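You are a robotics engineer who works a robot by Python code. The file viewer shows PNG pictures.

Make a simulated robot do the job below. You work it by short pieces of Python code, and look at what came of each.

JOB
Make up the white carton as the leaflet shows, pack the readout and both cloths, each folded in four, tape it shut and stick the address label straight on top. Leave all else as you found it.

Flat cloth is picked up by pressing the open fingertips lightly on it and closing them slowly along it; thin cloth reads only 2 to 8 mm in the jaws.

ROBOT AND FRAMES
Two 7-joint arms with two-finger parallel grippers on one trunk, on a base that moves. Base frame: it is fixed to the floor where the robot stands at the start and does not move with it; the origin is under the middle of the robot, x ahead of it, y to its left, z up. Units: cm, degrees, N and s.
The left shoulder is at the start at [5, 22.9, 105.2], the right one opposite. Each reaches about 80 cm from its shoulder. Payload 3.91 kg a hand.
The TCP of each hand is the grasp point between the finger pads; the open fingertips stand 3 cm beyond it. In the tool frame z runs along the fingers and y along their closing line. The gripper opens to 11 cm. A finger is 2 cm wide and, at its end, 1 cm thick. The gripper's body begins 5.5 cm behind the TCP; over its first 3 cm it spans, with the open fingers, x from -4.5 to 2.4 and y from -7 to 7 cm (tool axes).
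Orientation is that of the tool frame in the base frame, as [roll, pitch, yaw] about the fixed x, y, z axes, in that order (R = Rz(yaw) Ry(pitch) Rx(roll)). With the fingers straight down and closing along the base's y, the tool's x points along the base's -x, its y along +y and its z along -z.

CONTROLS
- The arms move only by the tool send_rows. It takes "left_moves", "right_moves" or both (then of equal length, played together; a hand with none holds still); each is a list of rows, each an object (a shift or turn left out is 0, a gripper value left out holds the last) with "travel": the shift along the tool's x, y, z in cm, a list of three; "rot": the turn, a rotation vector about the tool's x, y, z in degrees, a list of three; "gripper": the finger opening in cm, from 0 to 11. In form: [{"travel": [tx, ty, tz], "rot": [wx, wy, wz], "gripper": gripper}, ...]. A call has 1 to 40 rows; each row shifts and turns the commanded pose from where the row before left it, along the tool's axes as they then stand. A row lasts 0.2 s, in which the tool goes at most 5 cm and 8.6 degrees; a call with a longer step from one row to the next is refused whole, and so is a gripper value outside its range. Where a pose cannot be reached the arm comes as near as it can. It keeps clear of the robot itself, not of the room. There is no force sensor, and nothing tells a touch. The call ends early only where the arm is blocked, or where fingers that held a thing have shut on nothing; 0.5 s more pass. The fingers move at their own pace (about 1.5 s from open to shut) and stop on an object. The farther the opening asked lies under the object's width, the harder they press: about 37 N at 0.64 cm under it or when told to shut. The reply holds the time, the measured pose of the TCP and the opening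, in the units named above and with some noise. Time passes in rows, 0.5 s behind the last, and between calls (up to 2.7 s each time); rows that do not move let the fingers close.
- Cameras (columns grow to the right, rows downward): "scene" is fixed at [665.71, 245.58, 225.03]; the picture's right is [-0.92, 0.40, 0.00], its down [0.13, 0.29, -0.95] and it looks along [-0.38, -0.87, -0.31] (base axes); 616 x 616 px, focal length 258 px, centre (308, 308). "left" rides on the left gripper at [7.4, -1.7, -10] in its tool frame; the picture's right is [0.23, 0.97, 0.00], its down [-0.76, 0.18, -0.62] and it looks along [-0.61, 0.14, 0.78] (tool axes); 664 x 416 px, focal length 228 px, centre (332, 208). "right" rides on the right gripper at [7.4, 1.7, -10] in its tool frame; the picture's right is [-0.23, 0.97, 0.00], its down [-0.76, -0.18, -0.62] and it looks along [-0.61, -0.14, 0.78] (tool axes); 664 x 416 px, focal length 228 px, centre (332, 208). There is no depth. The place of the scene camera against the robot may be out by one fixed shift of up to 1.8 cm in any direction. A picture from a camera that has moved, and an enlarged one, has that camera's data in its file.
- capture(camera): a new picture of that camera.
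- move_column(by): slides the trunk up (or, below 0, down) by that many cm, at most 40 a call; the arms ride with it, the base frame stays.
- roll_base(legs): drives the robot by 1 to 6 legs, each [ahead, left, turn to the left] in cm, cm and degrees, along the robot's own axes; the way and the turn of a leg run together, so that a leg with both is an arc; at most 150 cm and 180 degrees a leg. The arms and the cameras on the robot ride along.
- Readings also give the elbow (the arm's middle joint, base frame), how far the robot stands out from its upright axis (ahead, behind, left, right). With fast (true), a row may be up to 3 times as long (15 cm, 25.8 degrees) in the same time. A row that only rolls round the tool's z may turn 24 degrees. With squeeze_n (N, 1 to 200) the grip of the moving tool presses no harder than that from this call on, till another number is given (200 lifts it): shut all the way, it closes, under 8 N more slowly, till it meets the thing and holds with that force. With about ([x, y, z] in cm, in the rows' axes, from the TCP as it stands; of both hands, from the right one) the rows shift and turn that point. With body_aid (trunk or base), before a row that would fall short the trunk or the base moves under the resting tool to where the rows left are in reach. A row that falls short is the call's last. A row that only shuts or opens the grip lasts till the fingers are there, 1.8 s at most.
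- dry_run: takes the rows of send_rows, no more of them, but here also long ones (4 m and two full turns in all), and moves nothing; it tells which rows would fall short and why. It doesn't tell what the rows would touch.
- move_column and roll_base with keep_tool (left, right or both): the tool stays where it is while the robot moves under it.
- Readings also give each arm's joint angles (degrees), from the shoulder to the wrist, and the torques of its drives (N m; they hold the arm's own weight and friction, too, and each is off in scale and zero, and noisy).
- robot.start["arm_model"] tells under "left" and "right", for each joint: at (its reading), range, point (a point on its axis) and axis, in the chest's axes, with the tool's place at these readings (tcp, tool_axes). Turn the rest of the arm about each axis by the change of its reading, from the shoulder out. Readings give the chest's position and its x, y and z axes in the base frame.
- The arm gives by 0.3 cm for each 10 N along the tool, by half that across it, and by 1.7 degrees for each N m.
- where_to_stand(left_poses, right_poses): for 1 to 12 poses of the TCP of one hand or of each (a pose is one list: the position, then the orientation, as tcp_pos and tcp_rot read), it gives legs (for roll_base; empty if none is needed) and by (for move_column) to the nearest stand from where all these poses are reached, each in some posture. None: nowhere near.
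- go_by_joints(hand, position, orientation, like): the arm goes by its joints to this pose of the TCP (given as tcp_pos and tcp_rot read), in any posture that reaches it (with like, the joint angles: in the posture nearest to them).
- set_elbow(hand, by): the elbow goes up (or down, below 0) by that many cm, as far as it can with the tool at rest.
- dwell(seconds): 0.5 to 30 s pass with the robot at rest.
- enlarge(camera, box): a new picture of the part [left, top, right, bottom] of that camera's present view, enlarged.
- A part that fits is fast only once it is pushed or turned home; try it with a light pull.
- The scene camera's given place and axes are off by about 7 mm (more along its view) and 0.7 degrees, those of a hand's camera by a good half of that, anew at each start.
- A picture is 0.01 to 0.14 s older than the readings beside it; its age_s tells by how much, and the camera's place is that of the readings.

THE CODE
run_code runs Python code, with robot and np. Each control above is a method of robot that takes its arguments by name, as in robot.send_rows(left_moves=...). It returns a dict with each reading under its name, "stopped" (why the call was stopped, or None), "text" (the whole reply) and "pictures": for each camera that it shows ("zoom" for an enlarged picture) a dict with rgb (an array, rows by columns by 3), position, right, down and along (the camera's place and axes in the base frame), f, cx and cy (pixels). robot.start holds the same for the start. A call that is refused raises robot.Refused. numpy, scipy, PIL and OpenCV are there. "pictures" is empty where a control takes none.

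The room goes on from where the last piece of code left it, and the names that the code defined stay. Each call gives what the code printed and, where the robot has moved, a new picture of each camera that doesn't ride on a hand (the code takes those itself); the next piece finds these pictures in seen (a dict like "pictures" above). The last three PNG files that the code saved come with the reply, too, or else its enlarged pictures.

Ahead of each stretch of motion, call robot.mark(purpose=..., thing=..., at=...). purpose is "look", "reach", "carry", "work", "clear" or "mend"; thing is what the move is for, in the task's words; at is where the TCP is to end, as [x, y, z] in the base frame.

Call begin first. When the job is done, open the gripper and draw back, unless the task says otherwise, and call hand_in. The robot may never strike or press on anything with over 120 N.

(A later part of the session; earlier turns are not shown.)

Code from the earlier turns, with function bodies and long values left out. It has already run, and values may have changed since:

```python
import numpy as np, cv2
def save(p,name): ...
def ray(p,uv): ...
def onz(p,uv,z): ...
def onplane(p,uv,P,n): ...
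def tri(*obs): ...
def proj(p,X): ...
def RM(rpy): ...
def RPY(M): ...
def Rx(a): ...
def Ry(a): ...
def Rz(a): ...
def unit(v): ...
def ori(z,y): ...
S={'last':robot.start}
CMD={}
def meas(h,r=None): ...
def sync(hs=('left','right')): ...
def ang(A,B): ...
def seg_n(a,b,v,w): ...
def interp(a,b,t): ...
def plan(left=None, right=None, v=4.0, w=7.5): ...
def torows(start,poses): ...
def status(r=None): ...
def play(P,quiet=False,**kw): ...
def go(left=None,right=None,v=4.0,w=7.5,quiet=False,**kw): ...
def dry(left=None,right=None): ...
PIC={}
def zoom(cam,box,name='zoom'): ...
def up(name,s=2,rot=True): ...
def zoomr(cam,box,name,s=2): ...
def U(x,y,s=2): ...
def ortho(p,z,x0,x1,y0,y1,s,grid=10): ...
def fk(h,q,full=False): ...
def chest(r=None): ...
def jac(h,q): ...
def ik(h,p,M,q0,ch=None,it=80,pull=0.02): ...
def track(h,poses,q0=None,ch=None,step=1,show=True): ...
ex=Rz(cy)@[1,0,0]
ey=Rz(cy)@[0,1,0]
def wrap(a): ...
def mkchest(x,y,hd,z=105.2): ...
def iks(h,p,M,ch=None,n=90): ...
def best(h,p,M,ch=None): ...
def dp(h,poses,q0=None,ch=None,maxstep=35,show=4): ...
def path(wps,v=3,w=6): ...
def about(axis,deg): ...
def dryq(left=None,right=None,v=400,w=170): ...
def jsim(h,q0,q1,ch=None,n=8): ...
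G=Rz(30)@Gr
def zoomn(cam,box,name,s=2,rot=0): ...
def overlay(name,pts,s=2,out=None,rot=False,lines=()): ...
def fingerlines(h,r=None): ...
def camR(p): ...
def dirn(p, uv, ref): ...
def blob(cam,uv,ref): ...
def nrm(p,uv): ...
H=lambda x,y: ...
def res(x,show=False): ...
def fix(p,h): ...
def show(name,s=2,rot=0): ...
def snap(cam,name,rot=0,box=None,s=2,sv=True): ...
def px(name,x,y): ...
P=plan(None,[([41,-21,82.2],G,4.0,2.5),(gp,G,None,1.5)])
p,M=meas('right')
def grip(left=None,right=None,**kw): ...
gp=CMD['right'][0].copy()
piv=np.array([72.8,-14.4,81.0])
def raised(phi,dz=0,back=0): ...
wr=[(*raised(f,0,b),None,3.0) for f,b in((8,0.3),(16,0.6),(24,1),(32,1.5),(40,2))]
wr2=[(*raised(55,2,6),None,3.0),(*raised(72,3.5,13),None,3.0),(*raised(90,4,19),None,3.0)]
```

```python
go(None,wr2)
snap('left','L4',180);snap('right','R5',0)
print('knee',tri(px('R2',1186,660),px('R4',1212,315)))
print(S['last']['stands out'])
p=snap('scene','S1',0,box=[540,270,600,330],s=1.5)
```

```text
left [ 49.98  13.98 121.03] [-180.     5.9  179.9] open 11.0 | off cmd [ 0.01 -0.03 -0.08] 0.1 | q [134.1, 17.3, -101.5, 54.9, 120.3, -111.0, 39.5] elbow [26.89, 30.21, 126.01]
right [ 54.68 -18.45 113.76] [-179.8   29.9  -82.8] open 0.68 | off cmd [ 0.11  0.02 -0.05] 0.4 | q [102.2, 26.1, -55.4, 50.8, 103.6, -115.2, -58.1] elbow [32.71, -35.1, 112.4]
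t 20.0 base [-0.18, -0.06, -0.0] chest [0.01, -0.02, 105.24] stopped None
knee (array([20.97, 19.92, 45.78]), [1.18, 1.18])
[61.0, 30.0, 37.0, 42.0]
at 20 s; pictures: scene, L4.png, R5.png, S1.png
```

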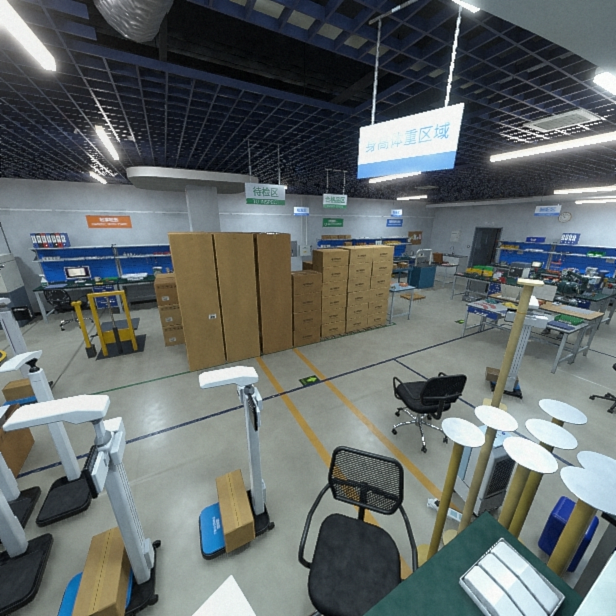

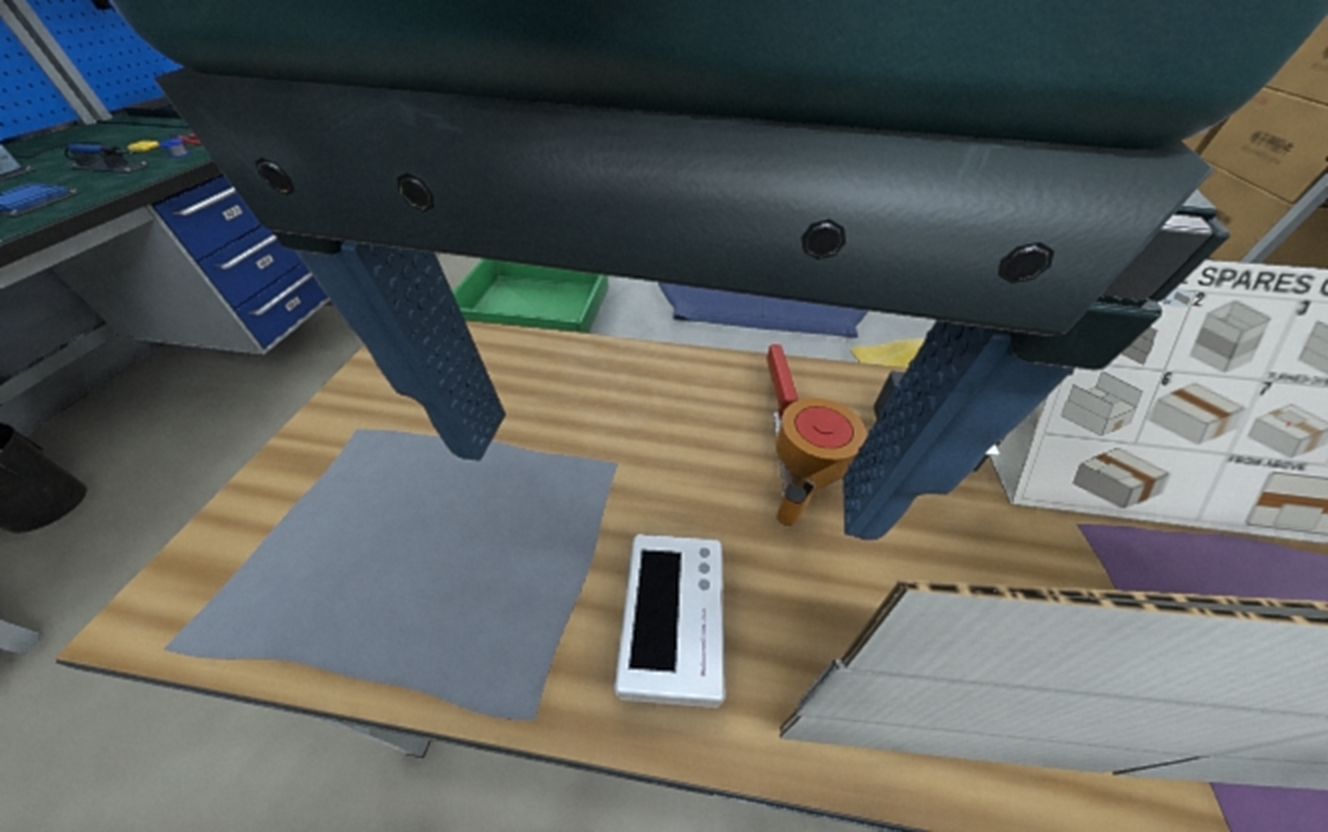

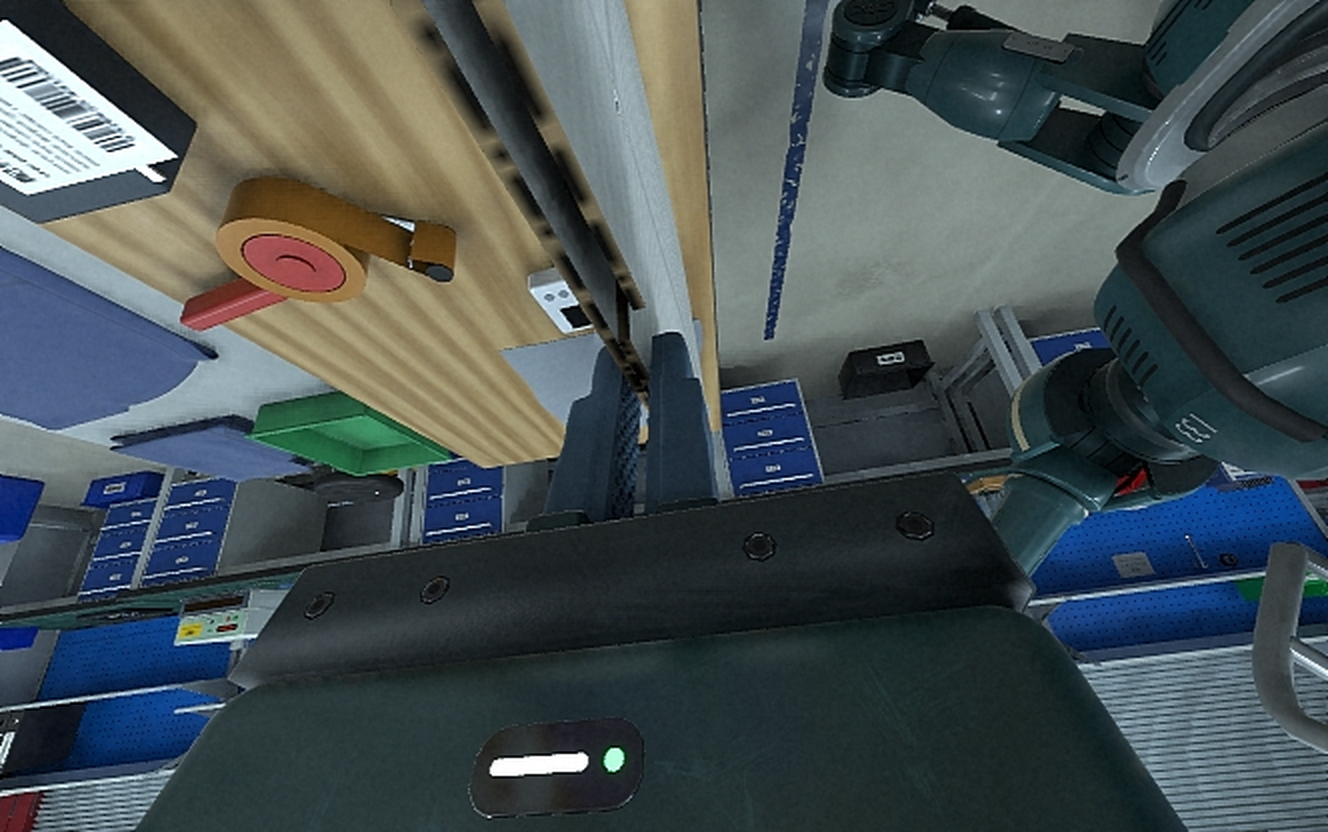

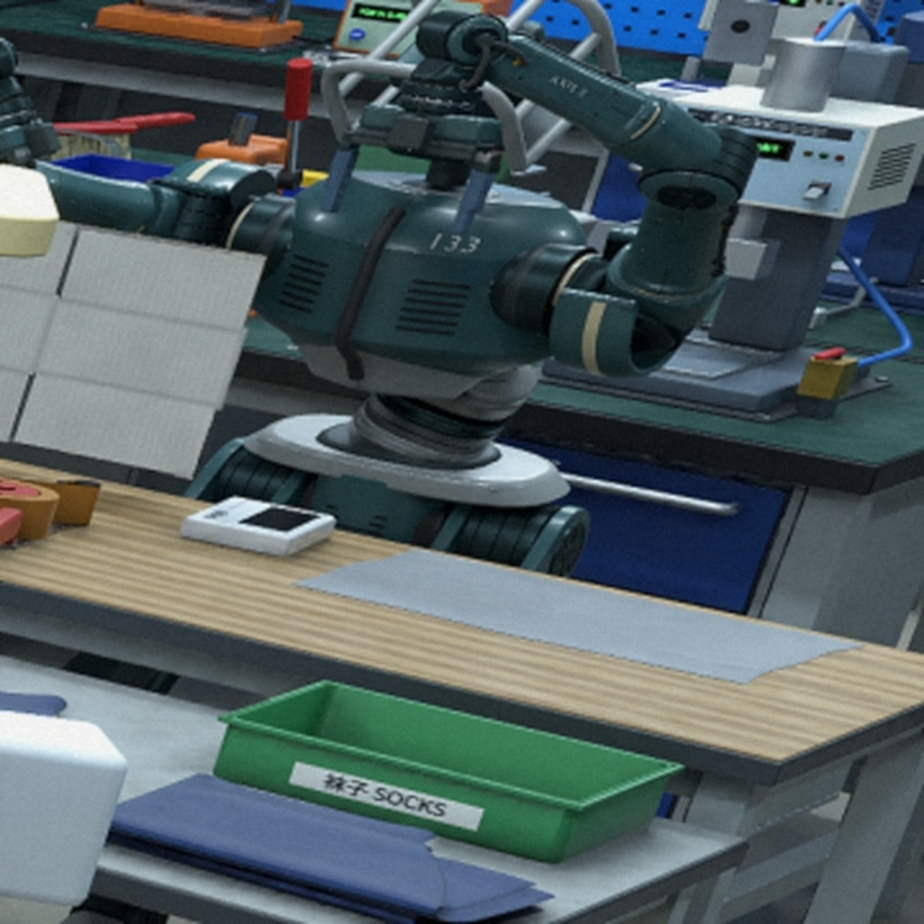

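```python
print('knee',tri(px('R2',1186,660),px('R5',824,70)));print('waist',onz(*px('R5',1118,170),80),'chest',onz(*px('R5',1095,300),105))
print('carton top-left',tri(px('L4',903,584),px('S1',264,253)),onplane(*px('L4',903,584),meas('right')[0],ex))
for q in[(843,665),(812,697),(782,736)]: print(onplane(*px('L4',*q),meas('right')[0],ex))
ch2=mkchest(21,-15,0)
CL=ori([0,-1,0],[-1,0,0]);CR=ori([0,1,0],[1,0,0])
def cradle(h,half,az,c=(66,-14.5),z=97,up=True):
    d=Rz(az)@[0,1,0]*(1 if h=='left' else -1)
    M=Rz(az)@(CL if h=='left' else CR)
    if not up: M=M@Rz(180)
    return np.array([c[0],c[1],z])+d*half,M
for h in('left','right'):
    for half,az in((27,0),(16.5,0),(13,-10),(15,-25)): best(h,*cradle(h,half,az),ch2)
```

```text
knee (array([23.54, 14.98, 48.89]), [2.23, 2.23])
waist [ 2.05  9.77 80.  ] chest [ 28.54  -6.44 105.  ]
carton top-left (array([ 51.99,   3.2 , 112.31]), [1.04, 1.04]) [ 51.71   4.09 111.84]
[ 51.81   3.37 101.46]
[51.81  3.33 94.44]
[51.9   2.65 81.34]
left [66.  12.5 97. ] 
  q6+1 n=44 margin 39 q=[  78.   72.  -90.   87.   -0.   76. -102.] elbow=[ 37.  37. 103.] ez[82,120]
  q6-1 n=35 margin 26 q=[ 27.  47.  -5.  87. 137. -89. 112.] elbow=[38. 30. 87.] ez[82,120]
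left [66.  2. 97.] 
  q6+1 n=44 margin 46 q=[ 32.  48. -22.  98. -42.  69. -69.] elbow=[39. 30. 88.] ez[80,120]
  q6-1 n=37 margin 37 q=[ 28.  36.  -8.  98. 125. -78. 120.] elbow=[39. 26. 84.] ez[80,120]
left [68.3 -1.7 97. ] 
  q6+1 n=39 margin 48 q=[  82.   54.  -93.   86.   -0.   67. -101.] elbow=[ 46.  32. 102.] ez[82,116]
  q6-1 n=31 margin 32 q=[ 41.  34. -24.  86. 132. -82. 113.] elbow=[44. 25. 87.] ez[82,116]
left [72.3 -0.9 97. ] 
  q6+1 n=31 margin 20 q=[ 83.  36. -93.  57.  -2.  95. -99.] elbow=[ 52.  25. 102.] ez[89,110]
  q6-1 n=21 margin 15 q=[  64.   31.  -50.   57.  149. -100.   97.] elbow=[51. 23. 94.] ez[89,110]
right [ 66.  -41.5  97. ] 
  q6+1 n=43 margin 41 q=[  77.   72.  -88.   88.   -1.   74. -101.] elbow=[ 37. -67. 103.] ez[82,120]
  q6-1 n=34 margin 27 q=[ 27.  46.  -5.  88. 136. -88. 113.] elbow=[ 38. -60.  87.] ez[82,120]
right [ 66. -31.  97.] 
  q6+1 n=44 margin 45 q=[ 32.  47. -22.  99. -43.  68. -68.] elbow=[ 39. -60.  88.] ez[79,120]
  q6-1 n=37 margin 38 q=[ 28.  35.  -9.  99. 124. -77. 120.] elbow=[ 40. -55.  84.] ez[79,120]
right [ 63.7 -27.3  97. ] 
  q6+1 n=41 margin 29 q=[ 19.  12.   7. 115. -83.  84. -45.] elbow=[ 38. -45.  77.] ez[77,122]
  q6-1 n=37 margin 29 q=[ 19.  12.   7. 115.  97. -84. 135.] elbow=[ 38. -45.  77.] ez[77,122]
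right [ 59.7 -28.1  97. ] 
  q6+1 n=32 margin 11 q=[  7.   7.  14. 133. -95.  79. -38.] elbow=[ 31. -42.  75.] ez[75,114]
  q6-1 n=38 margin 11 q=[  7.   7.  14. 133.  85. -79. 142.] elbow=[ 31. -42.  75.] ez[75,124]
at 20 s; pictures: none, as the robot has not moved
```

```python
robot.mark(purpose='carry',thing='white carton',at=[54.6,-18.5,113.8])
r=robot.roll_base(legs=[[19,-14,0]],keep_tool='right');S['last']=r;print(r['text']);sync()
snap('left','L5',180);snap('right','R6',0)
```

```text
clock: 25.3
left_tcp_pos: [69.01, 0.12, 121.0]
left_tcp_rot: [-180.0, 5.9, 180.0]
left_opening: 11.0
left_joint angles: [134.2, 17.3, -101.5, 54.8, 120.3, -111.1, 39.4]
left_joint torques: [8.45, 0.17, 4.16, -1.57, -0.37, 0.1, 0.17]
left_elbow: [45.98, 16.31, 126.0]
right_tcp_pos: [54.74, -18.31, 113.72]
right_tcp_rot: [-179.7, 29.8, -82.6]
right_opening: 0.68
right_joint angles: [98.5, 28.4, -51.0, 102.3, 116.9, -100.1, -10.5]
right_joint torques: [12.31, 1.05, 4.61, -0.79, -0.09, 0.49, -0.06]
right_elbow: [51.61, -50.19, 110.59]
trunk travel left (down, up): [-27.2, 23.1]
robot x, y, heading: [18.69, -13.77, -0.1]
stands out: [54.0, 30.0, 37.0, 43.0]
chest position: [19.08, -13.94, 105.22]
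chest axes: [[1.0, 0.0016, 0.0], [-0.0016, 1.0, -0.0003], [0.0, 0.0003, 1.0]]
at 25 s; pictures: scene, L5.png, R6.png
```

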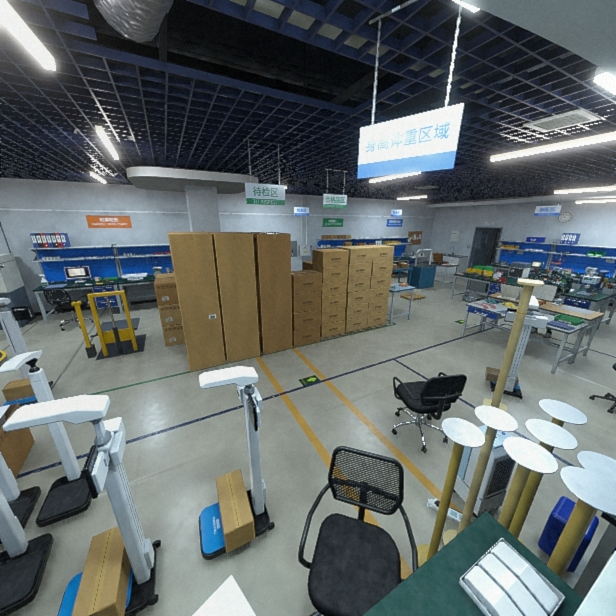

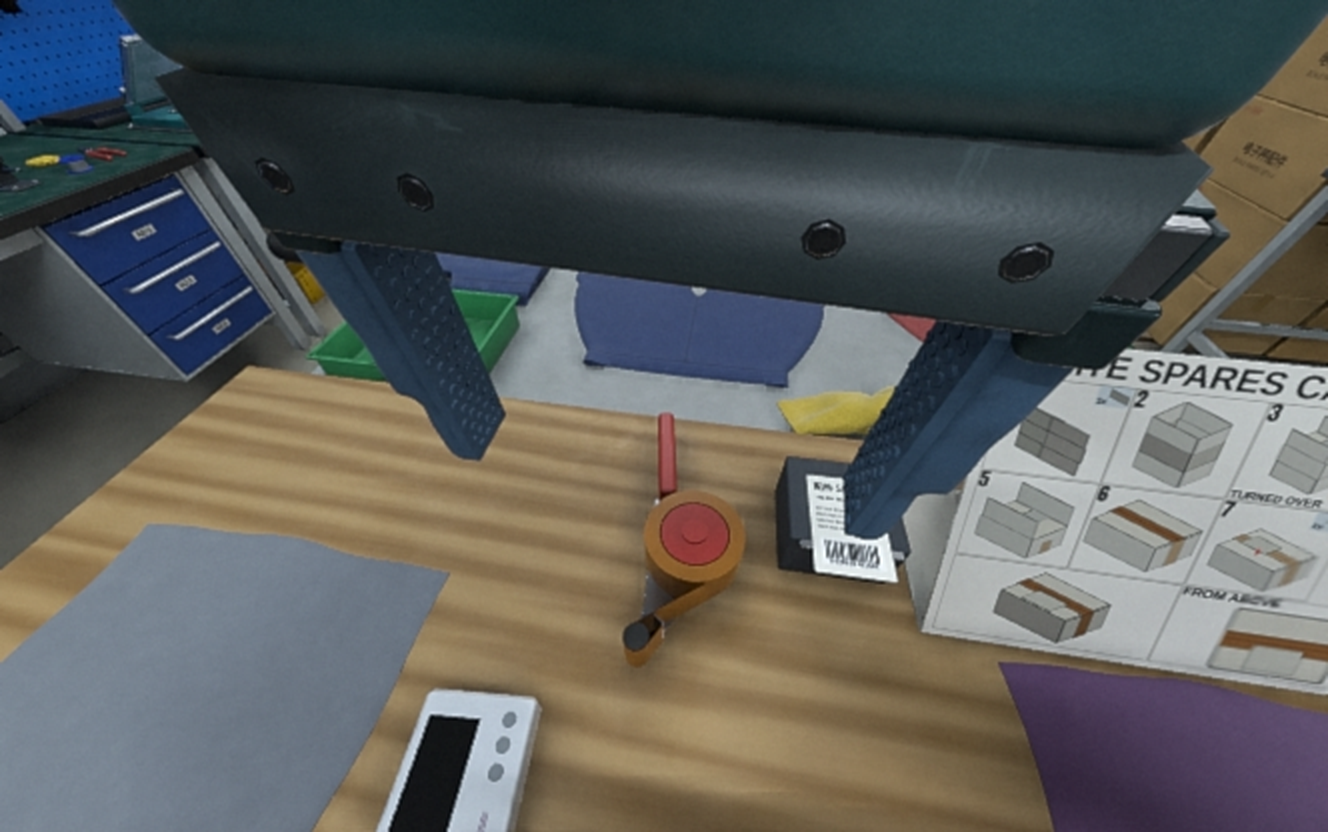

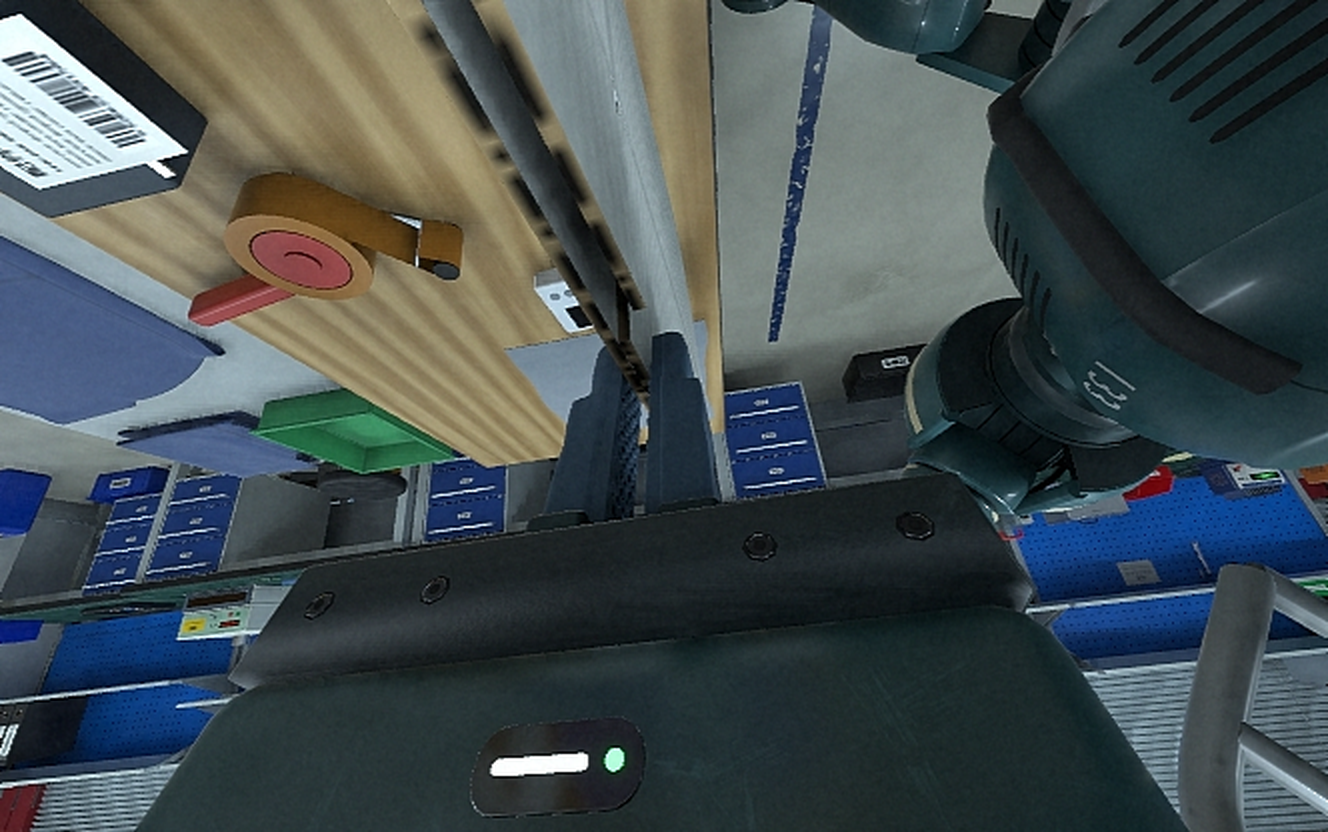

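```python
snap('left','gL',180,box=[250,75,410,215]);snap('right','gR',0,box=[85,75,240,172]);snap('right','bR',0,box=[0,0,150,115],sv=False);snap('left','bL',180,box=[190,115,300,195],sv=False)
snap('left','gL2',180,box=[305,75,375,135])
```

```text
at 25 s; pictures: gL.png, gR.png, gL2.png
```

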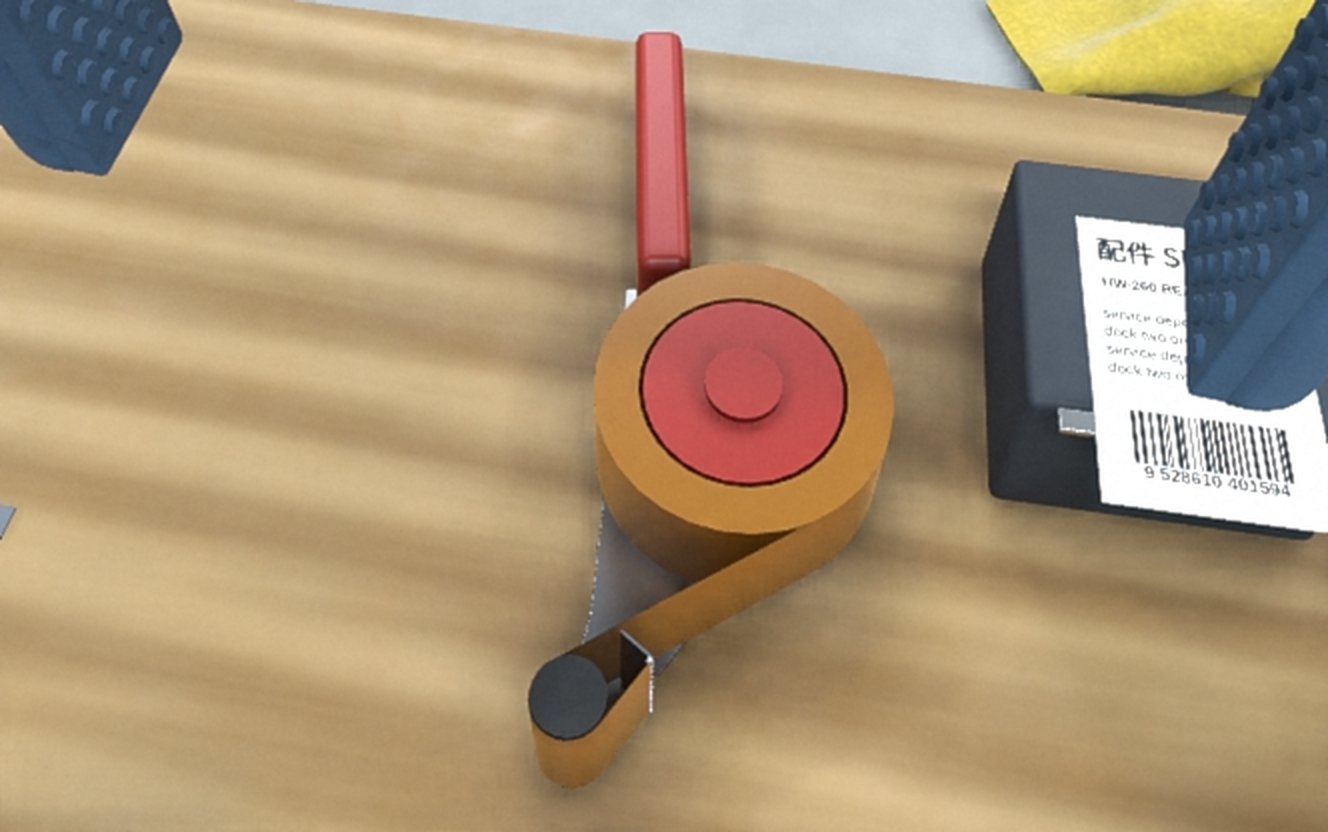

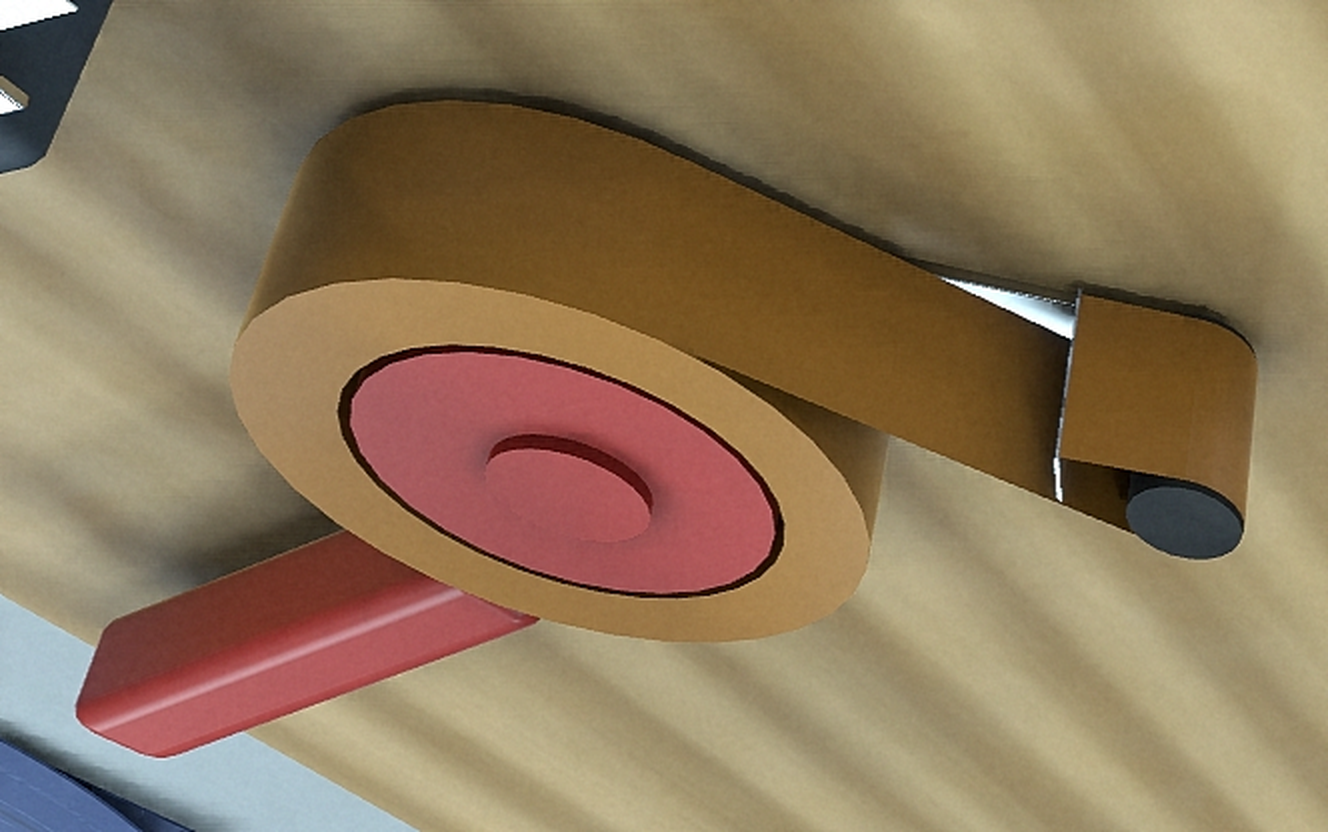

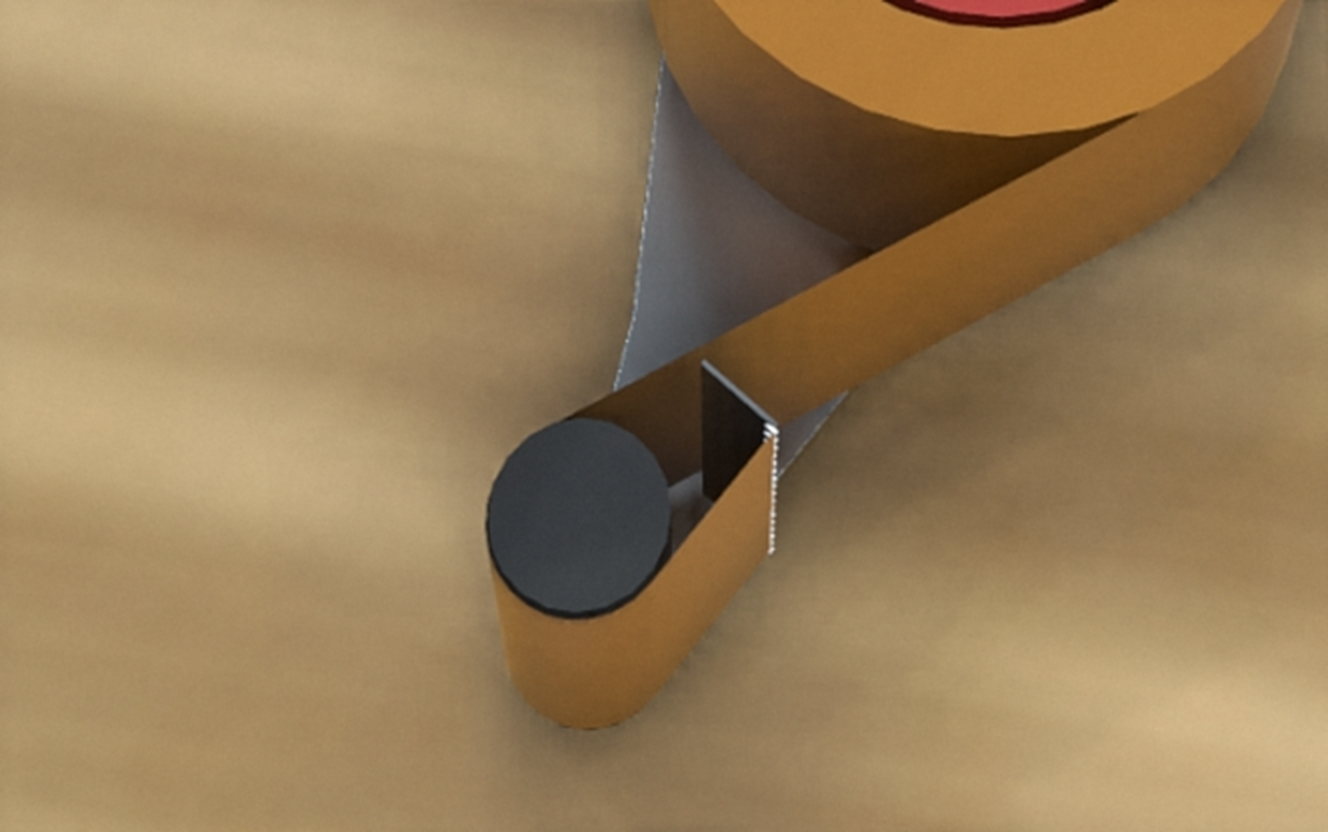

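```python
print('hub',tri(px('gL',744,385),px('gR',569,497)),tri(px('gL',744,385),px('tg_l',667,366)))
print('roller',tri(px('gL2',578,515),px('gR',1183,521)),tri(px('gL2',578,515),px('tg_l',556,638)))
print('blade tip',tri(px('gL2',777,430),px('gR',1056,459)));print('blade root',tri(px('gL2',704,362),px('gR',1060,500)))
print('blade low',tri(px('gL2',772,553),px('gR',1079,288)))
print('handle end',tri(px('gL',659,34),px('gR',118,740)))
for z in(86.5,): 
    print('roll',[onz(*px('gL',*q),z) for q in[(595,390),(893,405),(745,263),(755,533)]])
    print('roller',[onz(*px('gL2',*q),z) for q in[(488,520),(670,510),(578,418),(578,613)]])
print('handle',[onz(*px('gL',*q),85.4) for q in[(637,36),(682,36),(639,262),(690,260)]])
print('plate',[onz(*px('gL2',*q),81.2) for q in[(616,388),(635,310),(663,60),(779,477),(850,392)]],onz(*px('gL',626,290),81.2))
ql=S['last']['left_joint angles']
pc,Mc=cradle('left',31,0,z=100)
Q,E,mg=iks('left',pc,Mc);k=np.where(Q[:,5]>0)[0];j=k[np.argmin(np.abs(E[k,2]-104))];print(Q[j],E[j]);jsim('left',ql,Q[j])
```

```text
hub (array([85.01, -0.46, 88.09]), [0.09, 0.09]) (array([86.01, -0.4 , 86.65]), [0.07, 0.07])
roller (array([73.92,  2.83, 87.78]), [0.15, 0.15]) (array([74.56,  2.96, 86.27]), [0.01, 0.01])
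blade tip (array([75.5 ,  0.64, 87.72]), [0.15, 0.15])
blade root (array([76.08,  1.74, 87.78]), [0.17, 0.17])
blade low (array([75.52,  0.62, 82.97]), [0.2, 0.2])
handle end (array([101.85,   6.14,  87.08]), [0.03, 0.03])
roll [array([84.63,  4.66, 86.5 ]), array([86.47, -5.71, 86.5 ]), array([91.21,  0.41, 86.5 ]), array([80.76, -1.73, 86.5 ])]
roller [array([74.16,  4.04, 86.5 ]), array([74.81,  1.79, 86.5 ]), array([75.65,  3.24, 86.5 ]), array([73.35,  2.62, 86.5 ])]
handle [array([103.14,   7.39,  85.4 ]), array([103.63,   5.4 ,  85.4 ]), array([91.07,  4.52, 85.4 ]), array([91.62,  2.59, 85.4 ])]
plate [array([78.03,  3.42, 81.2 ]), array([79.2 ,  3.43, 81.2 ]), array([83.15,  3.97, 81.2 ]), array([77.33,  0.78, 81.2 ]), array([78.75,  0.01, 81.2 ])] [92.43  5.33 81.2 ]
[ 81.9   70.31 -88.58  78.04  -0.51  82.37 -96.7 ] [ 36.21  37.5  103.52]
  0.00 tcp [ 69.   0. 121.] z [ 0.1 -0.  -1. ] x [-1.   0.  -0.1] wrist [ 67.   0. 140.] elbow [ 46.  16. 126.]
  0.12 tcp [ 79.   3. 119.] z [ 0.5 -0.1 -0.9] x [-0.9  0.2 -0.5] wrist [ 70.   5. 135.] elbow [ 47.  20. 123.]
  0.25 tcp [ 87.   8. 118.] z [ 0.8 -0.1 -0.6] x [-0.5  0.4 -0.7] wrist [ 73.  10. 130.] elbow [ 48.  23. 119.]
  0.38 tcp [ 92.  12. 119.] z [ 0.9 -0.1 -0.3] x [-0.1  0.7 -0.7] wrist [ 74.  15. 125.] elbow [ 48.  26. 116.]
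  0.50 tcp [ 93.  15. 119.] z [ 1.  -0.2  0. ] x [ 0.2  0.9 -0.4] wrist [ 74.  19. 119.] elbow [ 47.  29. 112.]
  0.62 tcp [ 90.  16. 118.] z [ 0.9 -0.4  0.2] x [0.4 0.9 0.1] wrist [ 74.  24. 114.] elbow [ 45.  32. 109.]
  0.75 tcp [ 84.  15. 114.] z [ 0.7 -0.7  0.3] x [0.4 0.7 0.6] wrist [ 72.  28. 108.] elbow [ 42.  34. 107.]
  0.88 tcp [ 76.  15. 108.] z [ 0.4 -0.9  0.2] x [0.2 0.3 0.9] wrist [ 69.  32. 104.] elbow [ 40.  36. 105.]
  1.00 tcp [ 66.  17. 100.] z [-0. -1.  0.] x [-0.  0.  1.] wrist [ 66.  36. 100.] elbow [ 36.  38. 104.]
at 25 s; pictures: none, as the robot has not moved
```

```python
def goj(h,p,M,like=None):
    kw=dict(hand=h,position=[float(x) for x in p],orientation=[float(x) for x in RPY(M)])
    if like is not None: kw['like']=[float(x) for x in like]
    r=robot.go_by_joints(**kw);S['last']=r;sync([h]);status();return r
robot.mark(purpose='reach',thing='left end of the white carton',at=[66,2,96])
goj('left',pc,Mc,Q[j])
# the carton's left edge lies 22.4 cm from the grip along the carton
p,M=CMD['right']
wr=[([66,-16.3,112.5],Rz(-7.5)@M,None)]
dryq(None,wr)
robot.mark(purpose='carry',thing='white carton',at=[66,-16.3,112.5])
go(None,wr,v=3)
snap('left','L6',0)
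```

```text
code33:8: UserWarning: Gimbal lock detected. Setting third angle to zero since it is not possible to uniquely determine all angles.
  goj('left',pc,Mc,Q[j])
left [66.   16.52 99.99] [-33.5 -89.7 123.3] open 11.0 | off cmd [0. 0. 0.] 0.0 | q [76.6, 70.1, -81.4, 77.8, -2.7, 82.7, -95.1] elbow [36.11, 37.39, 102.61]
right [ 54.77 -18.37 113.71] [-179.7   29.8  -82.6] open 0.68 | off cmd [ 0.03 -0.06 -0.01] 0.0 | q [98.6, 28.4, -51.0, 102.2, 116.9, -100.1, -10.5] elbow [51.61, -50.19, 110.59]
t 30.1 base [18.7, -13.77, -0.1] chest [19.1, -13.97, 105.18] stopped None
DRY: every row is in reach
left [ 66.01  16.5  100.04] [-25.5 -89.7 115.3] open 11.0 | off cmd [ 0.01 -0.02  0.05] 0.0 | q [76.6, 70.1, -81.4, 77.8, -2.7, 82.7, -95.0] elbow [36.21, 37.39, 102.61]
right [ 66.04 -16.31 112.48] [179.9  29.7 -90.2] open 0.68 | off cmd [ 0.04 -0.01 -0.02] 0.4 | q [98.5, 20.1, -56.3, 79.4, 105.5, -100.3, -21.7] elbow [53.31, -45.9, 110.71]
t 31.4 base [18.7, -13.77, -0.1] chest [19.09, -13.97, 105.18] stopped None
at 31 s; pictures: scene, L6.png
```

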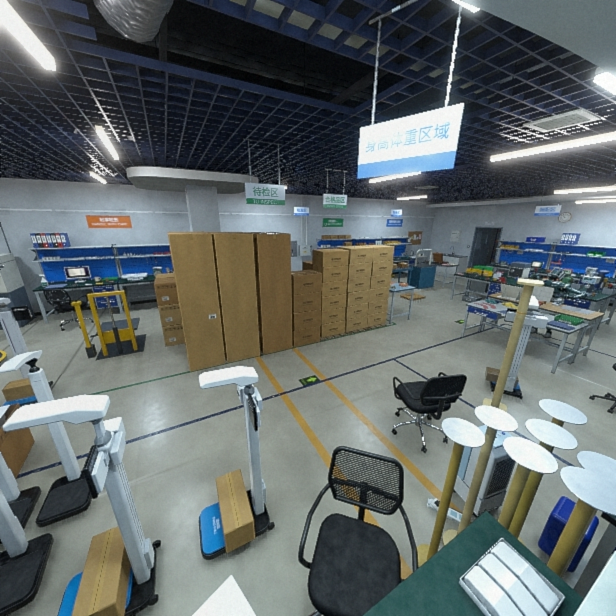

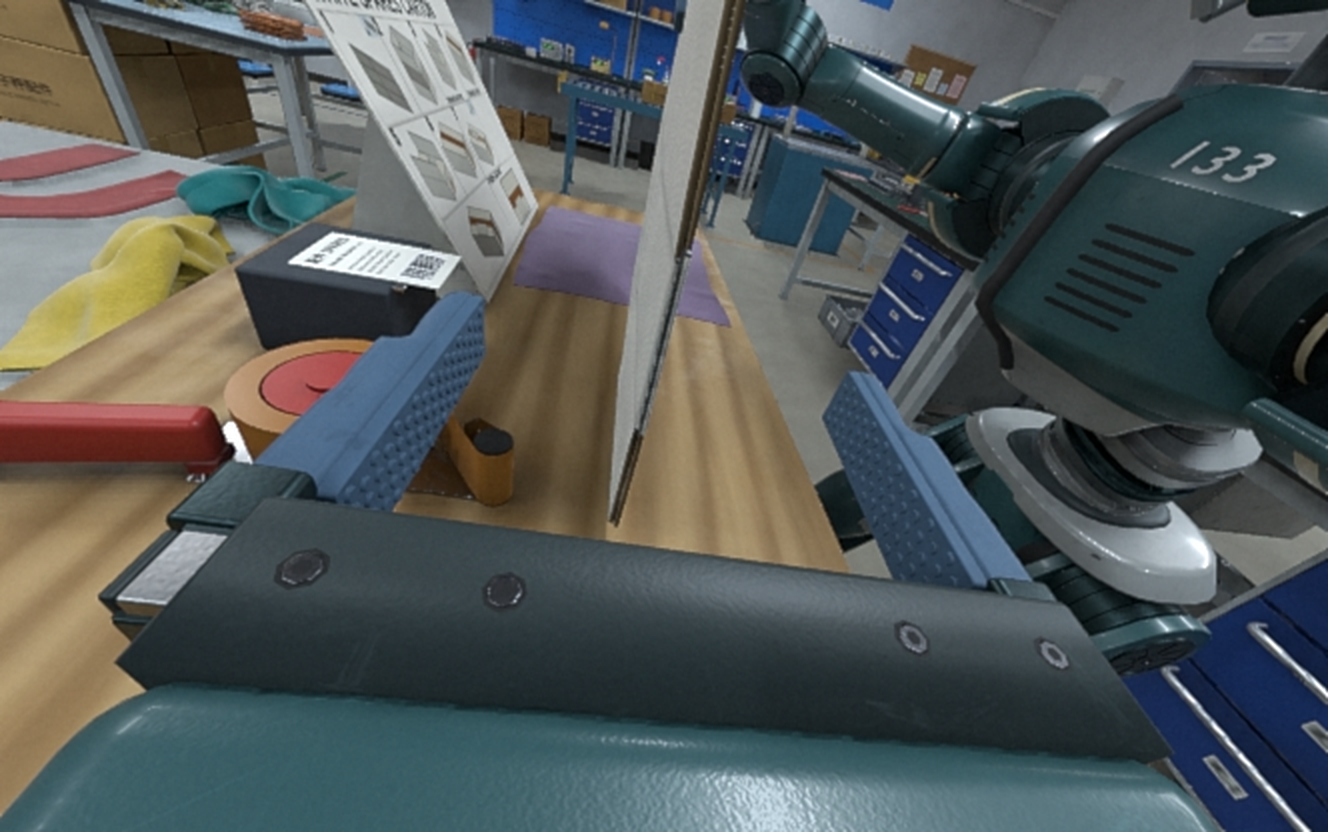

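```python
import warnings;warnings.simplefilter('ignore')
for q in[(688,254),(640,430),(615,522)]: print(onplane(*px('L6',*q),[0,6.1,0],[0,1,0]))
snap('left','L6z',0,box=[270,100,400,275],sv=True)
robot.mark(purpose='reach',thing='left end of the white carton',at=[66,0.8,96.3])
go([([65.7,8,97.3],CL,5.0)],[([66,-16.3,111.3],None,None)],v=3)
snap('left','L7',0)
```

```text
[ 65.37   6.1  101.18]
[65.58  6.1  91.09]
[65.76  6.1  82.86]
left [65.68  7.98 97.27] [137.3 -89.7 -47. ] open 4.95 | off cmd [-0.02 -0.02 -0.03] 0.4 | q [76.5, 67.1, -86.2, 90.0, -1.8, 66.9, -99.1] elbow [37.5, 36.7, 102.0]
right [ 66.01 -16.35 111.33] [-180.    29.7  -90.2] open 0.68 | off cmd [ 0.01 -0.05  0.03] 0.3 | q [97.9, 21.4, -57.8, 81.2, 105.9, -98.4, -21.8] elbow [53.2, -46.6, 110.31]
t 32.5 base [18.7, -13.77, -0.1] chest [19.06, -13.94, 105.14] stopped None
at 32 s; pictures: scene, L6z.png, L7.png
```

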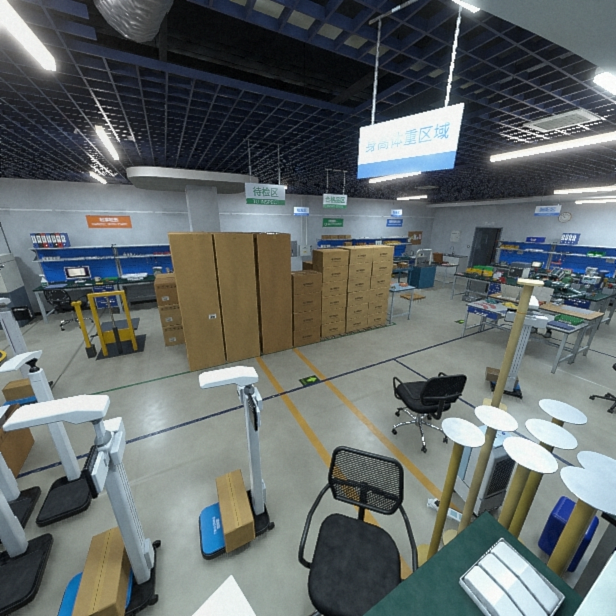

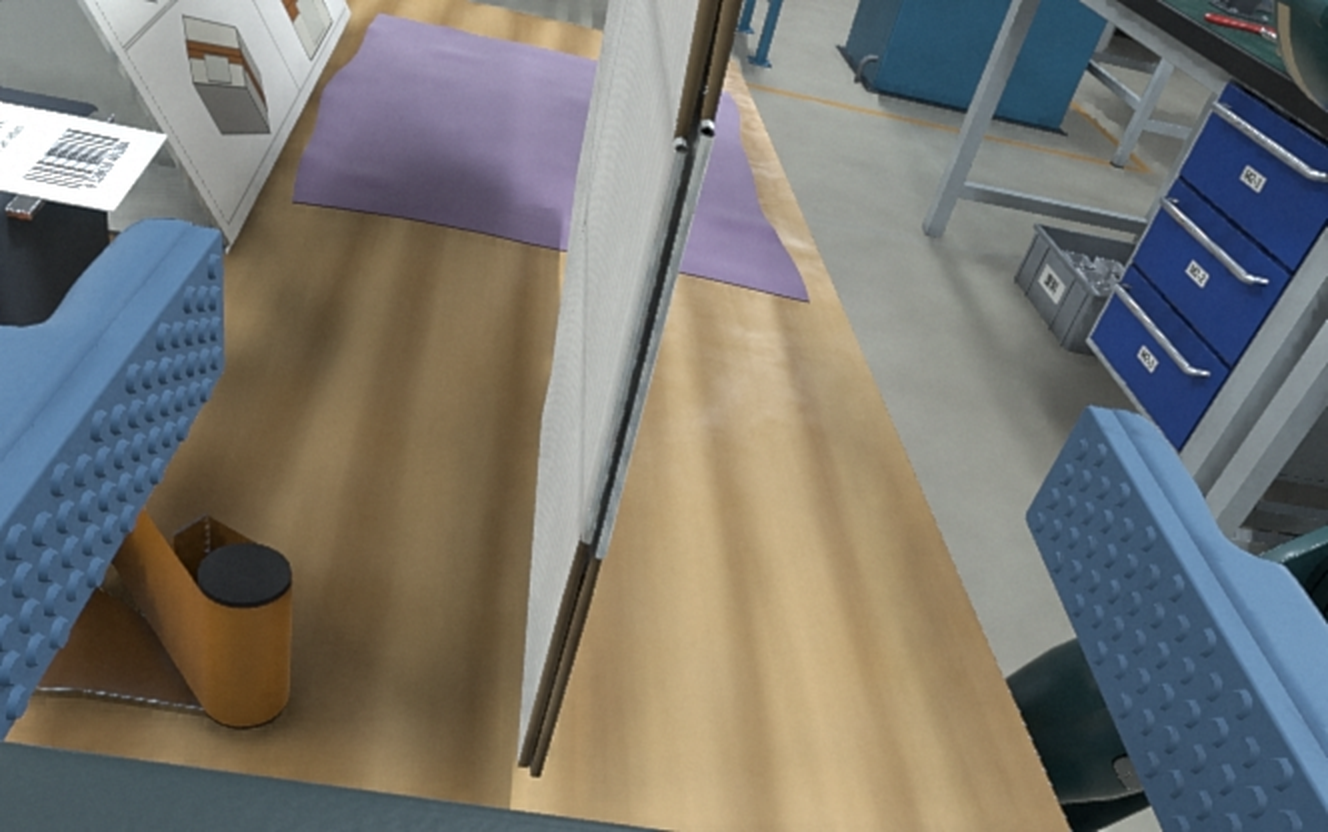

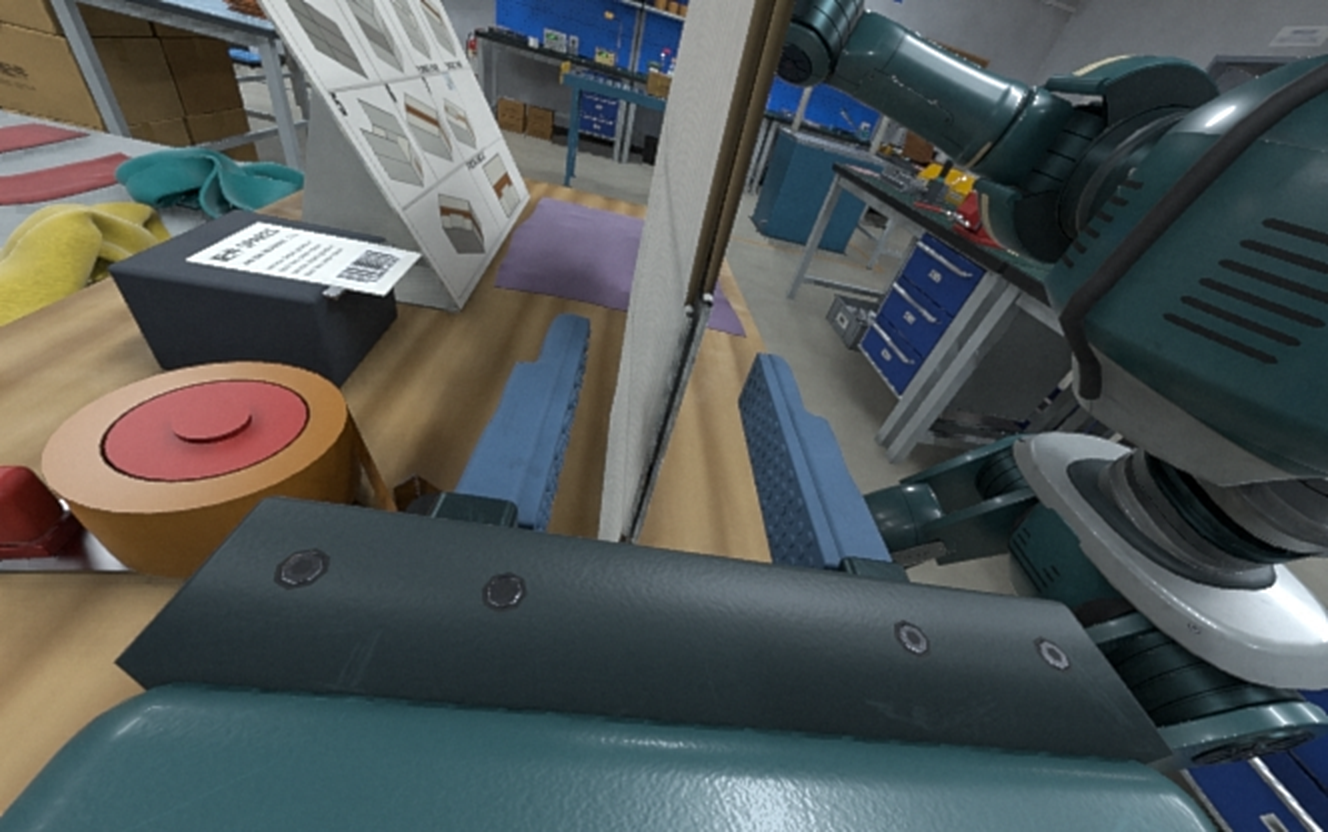

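```python
def shifted(name,d):
    p=dict(PIC[name]);p['position']=np.array(p['position'])+d;return p
a=shifted('L6z',[0,0,-1.15])
for q1,q2 in(((707,128),(708,298)),((681,145),(690,311)),((592,549),(628,541))):
    print(tri((a,px('L6z',*q1)[1]),px('L7',*q2)))
print('cloth',tri(px('L6z',293,202),px('L7',495,285)),tri(px('L6z',809,301),px('L7',745,335)))
print('bottom corner',onplane(a,px('L6z',531,771)[1],[0,5.7,0],[0,1,0]))
print('roller',onz(*px('L6z',244,574),86.3),onz(*px('L7',211,418),86.7))
```

```text
(array([65.29,  5.56, 99.86]), [0.0, 0.0])
(array([65.75,  6.08, 99.63]), [0.0, 0.0])
(array([65.71,  6.72, 90.38]), [0.05, 0.05])
cloth (array([ 82.05, -33.12,  79.94]), [0.08, 0.08]) (array([ 50.29, -38.58,  77.61]), [0.01, 0.01])
bottom corner [65.74  5.7  80.95]
roller [74.28  3.81 86.3 ] [85.61  0.37 86.7 ]
at 32 s; pictures: none, as the robot has not moved
```

```python
snap('scene','S2',0,box=[530,275,585,320],s=2);snap('right','R7',0)
```

```text
at 32 s; pictures: S2.png, R7.png
```

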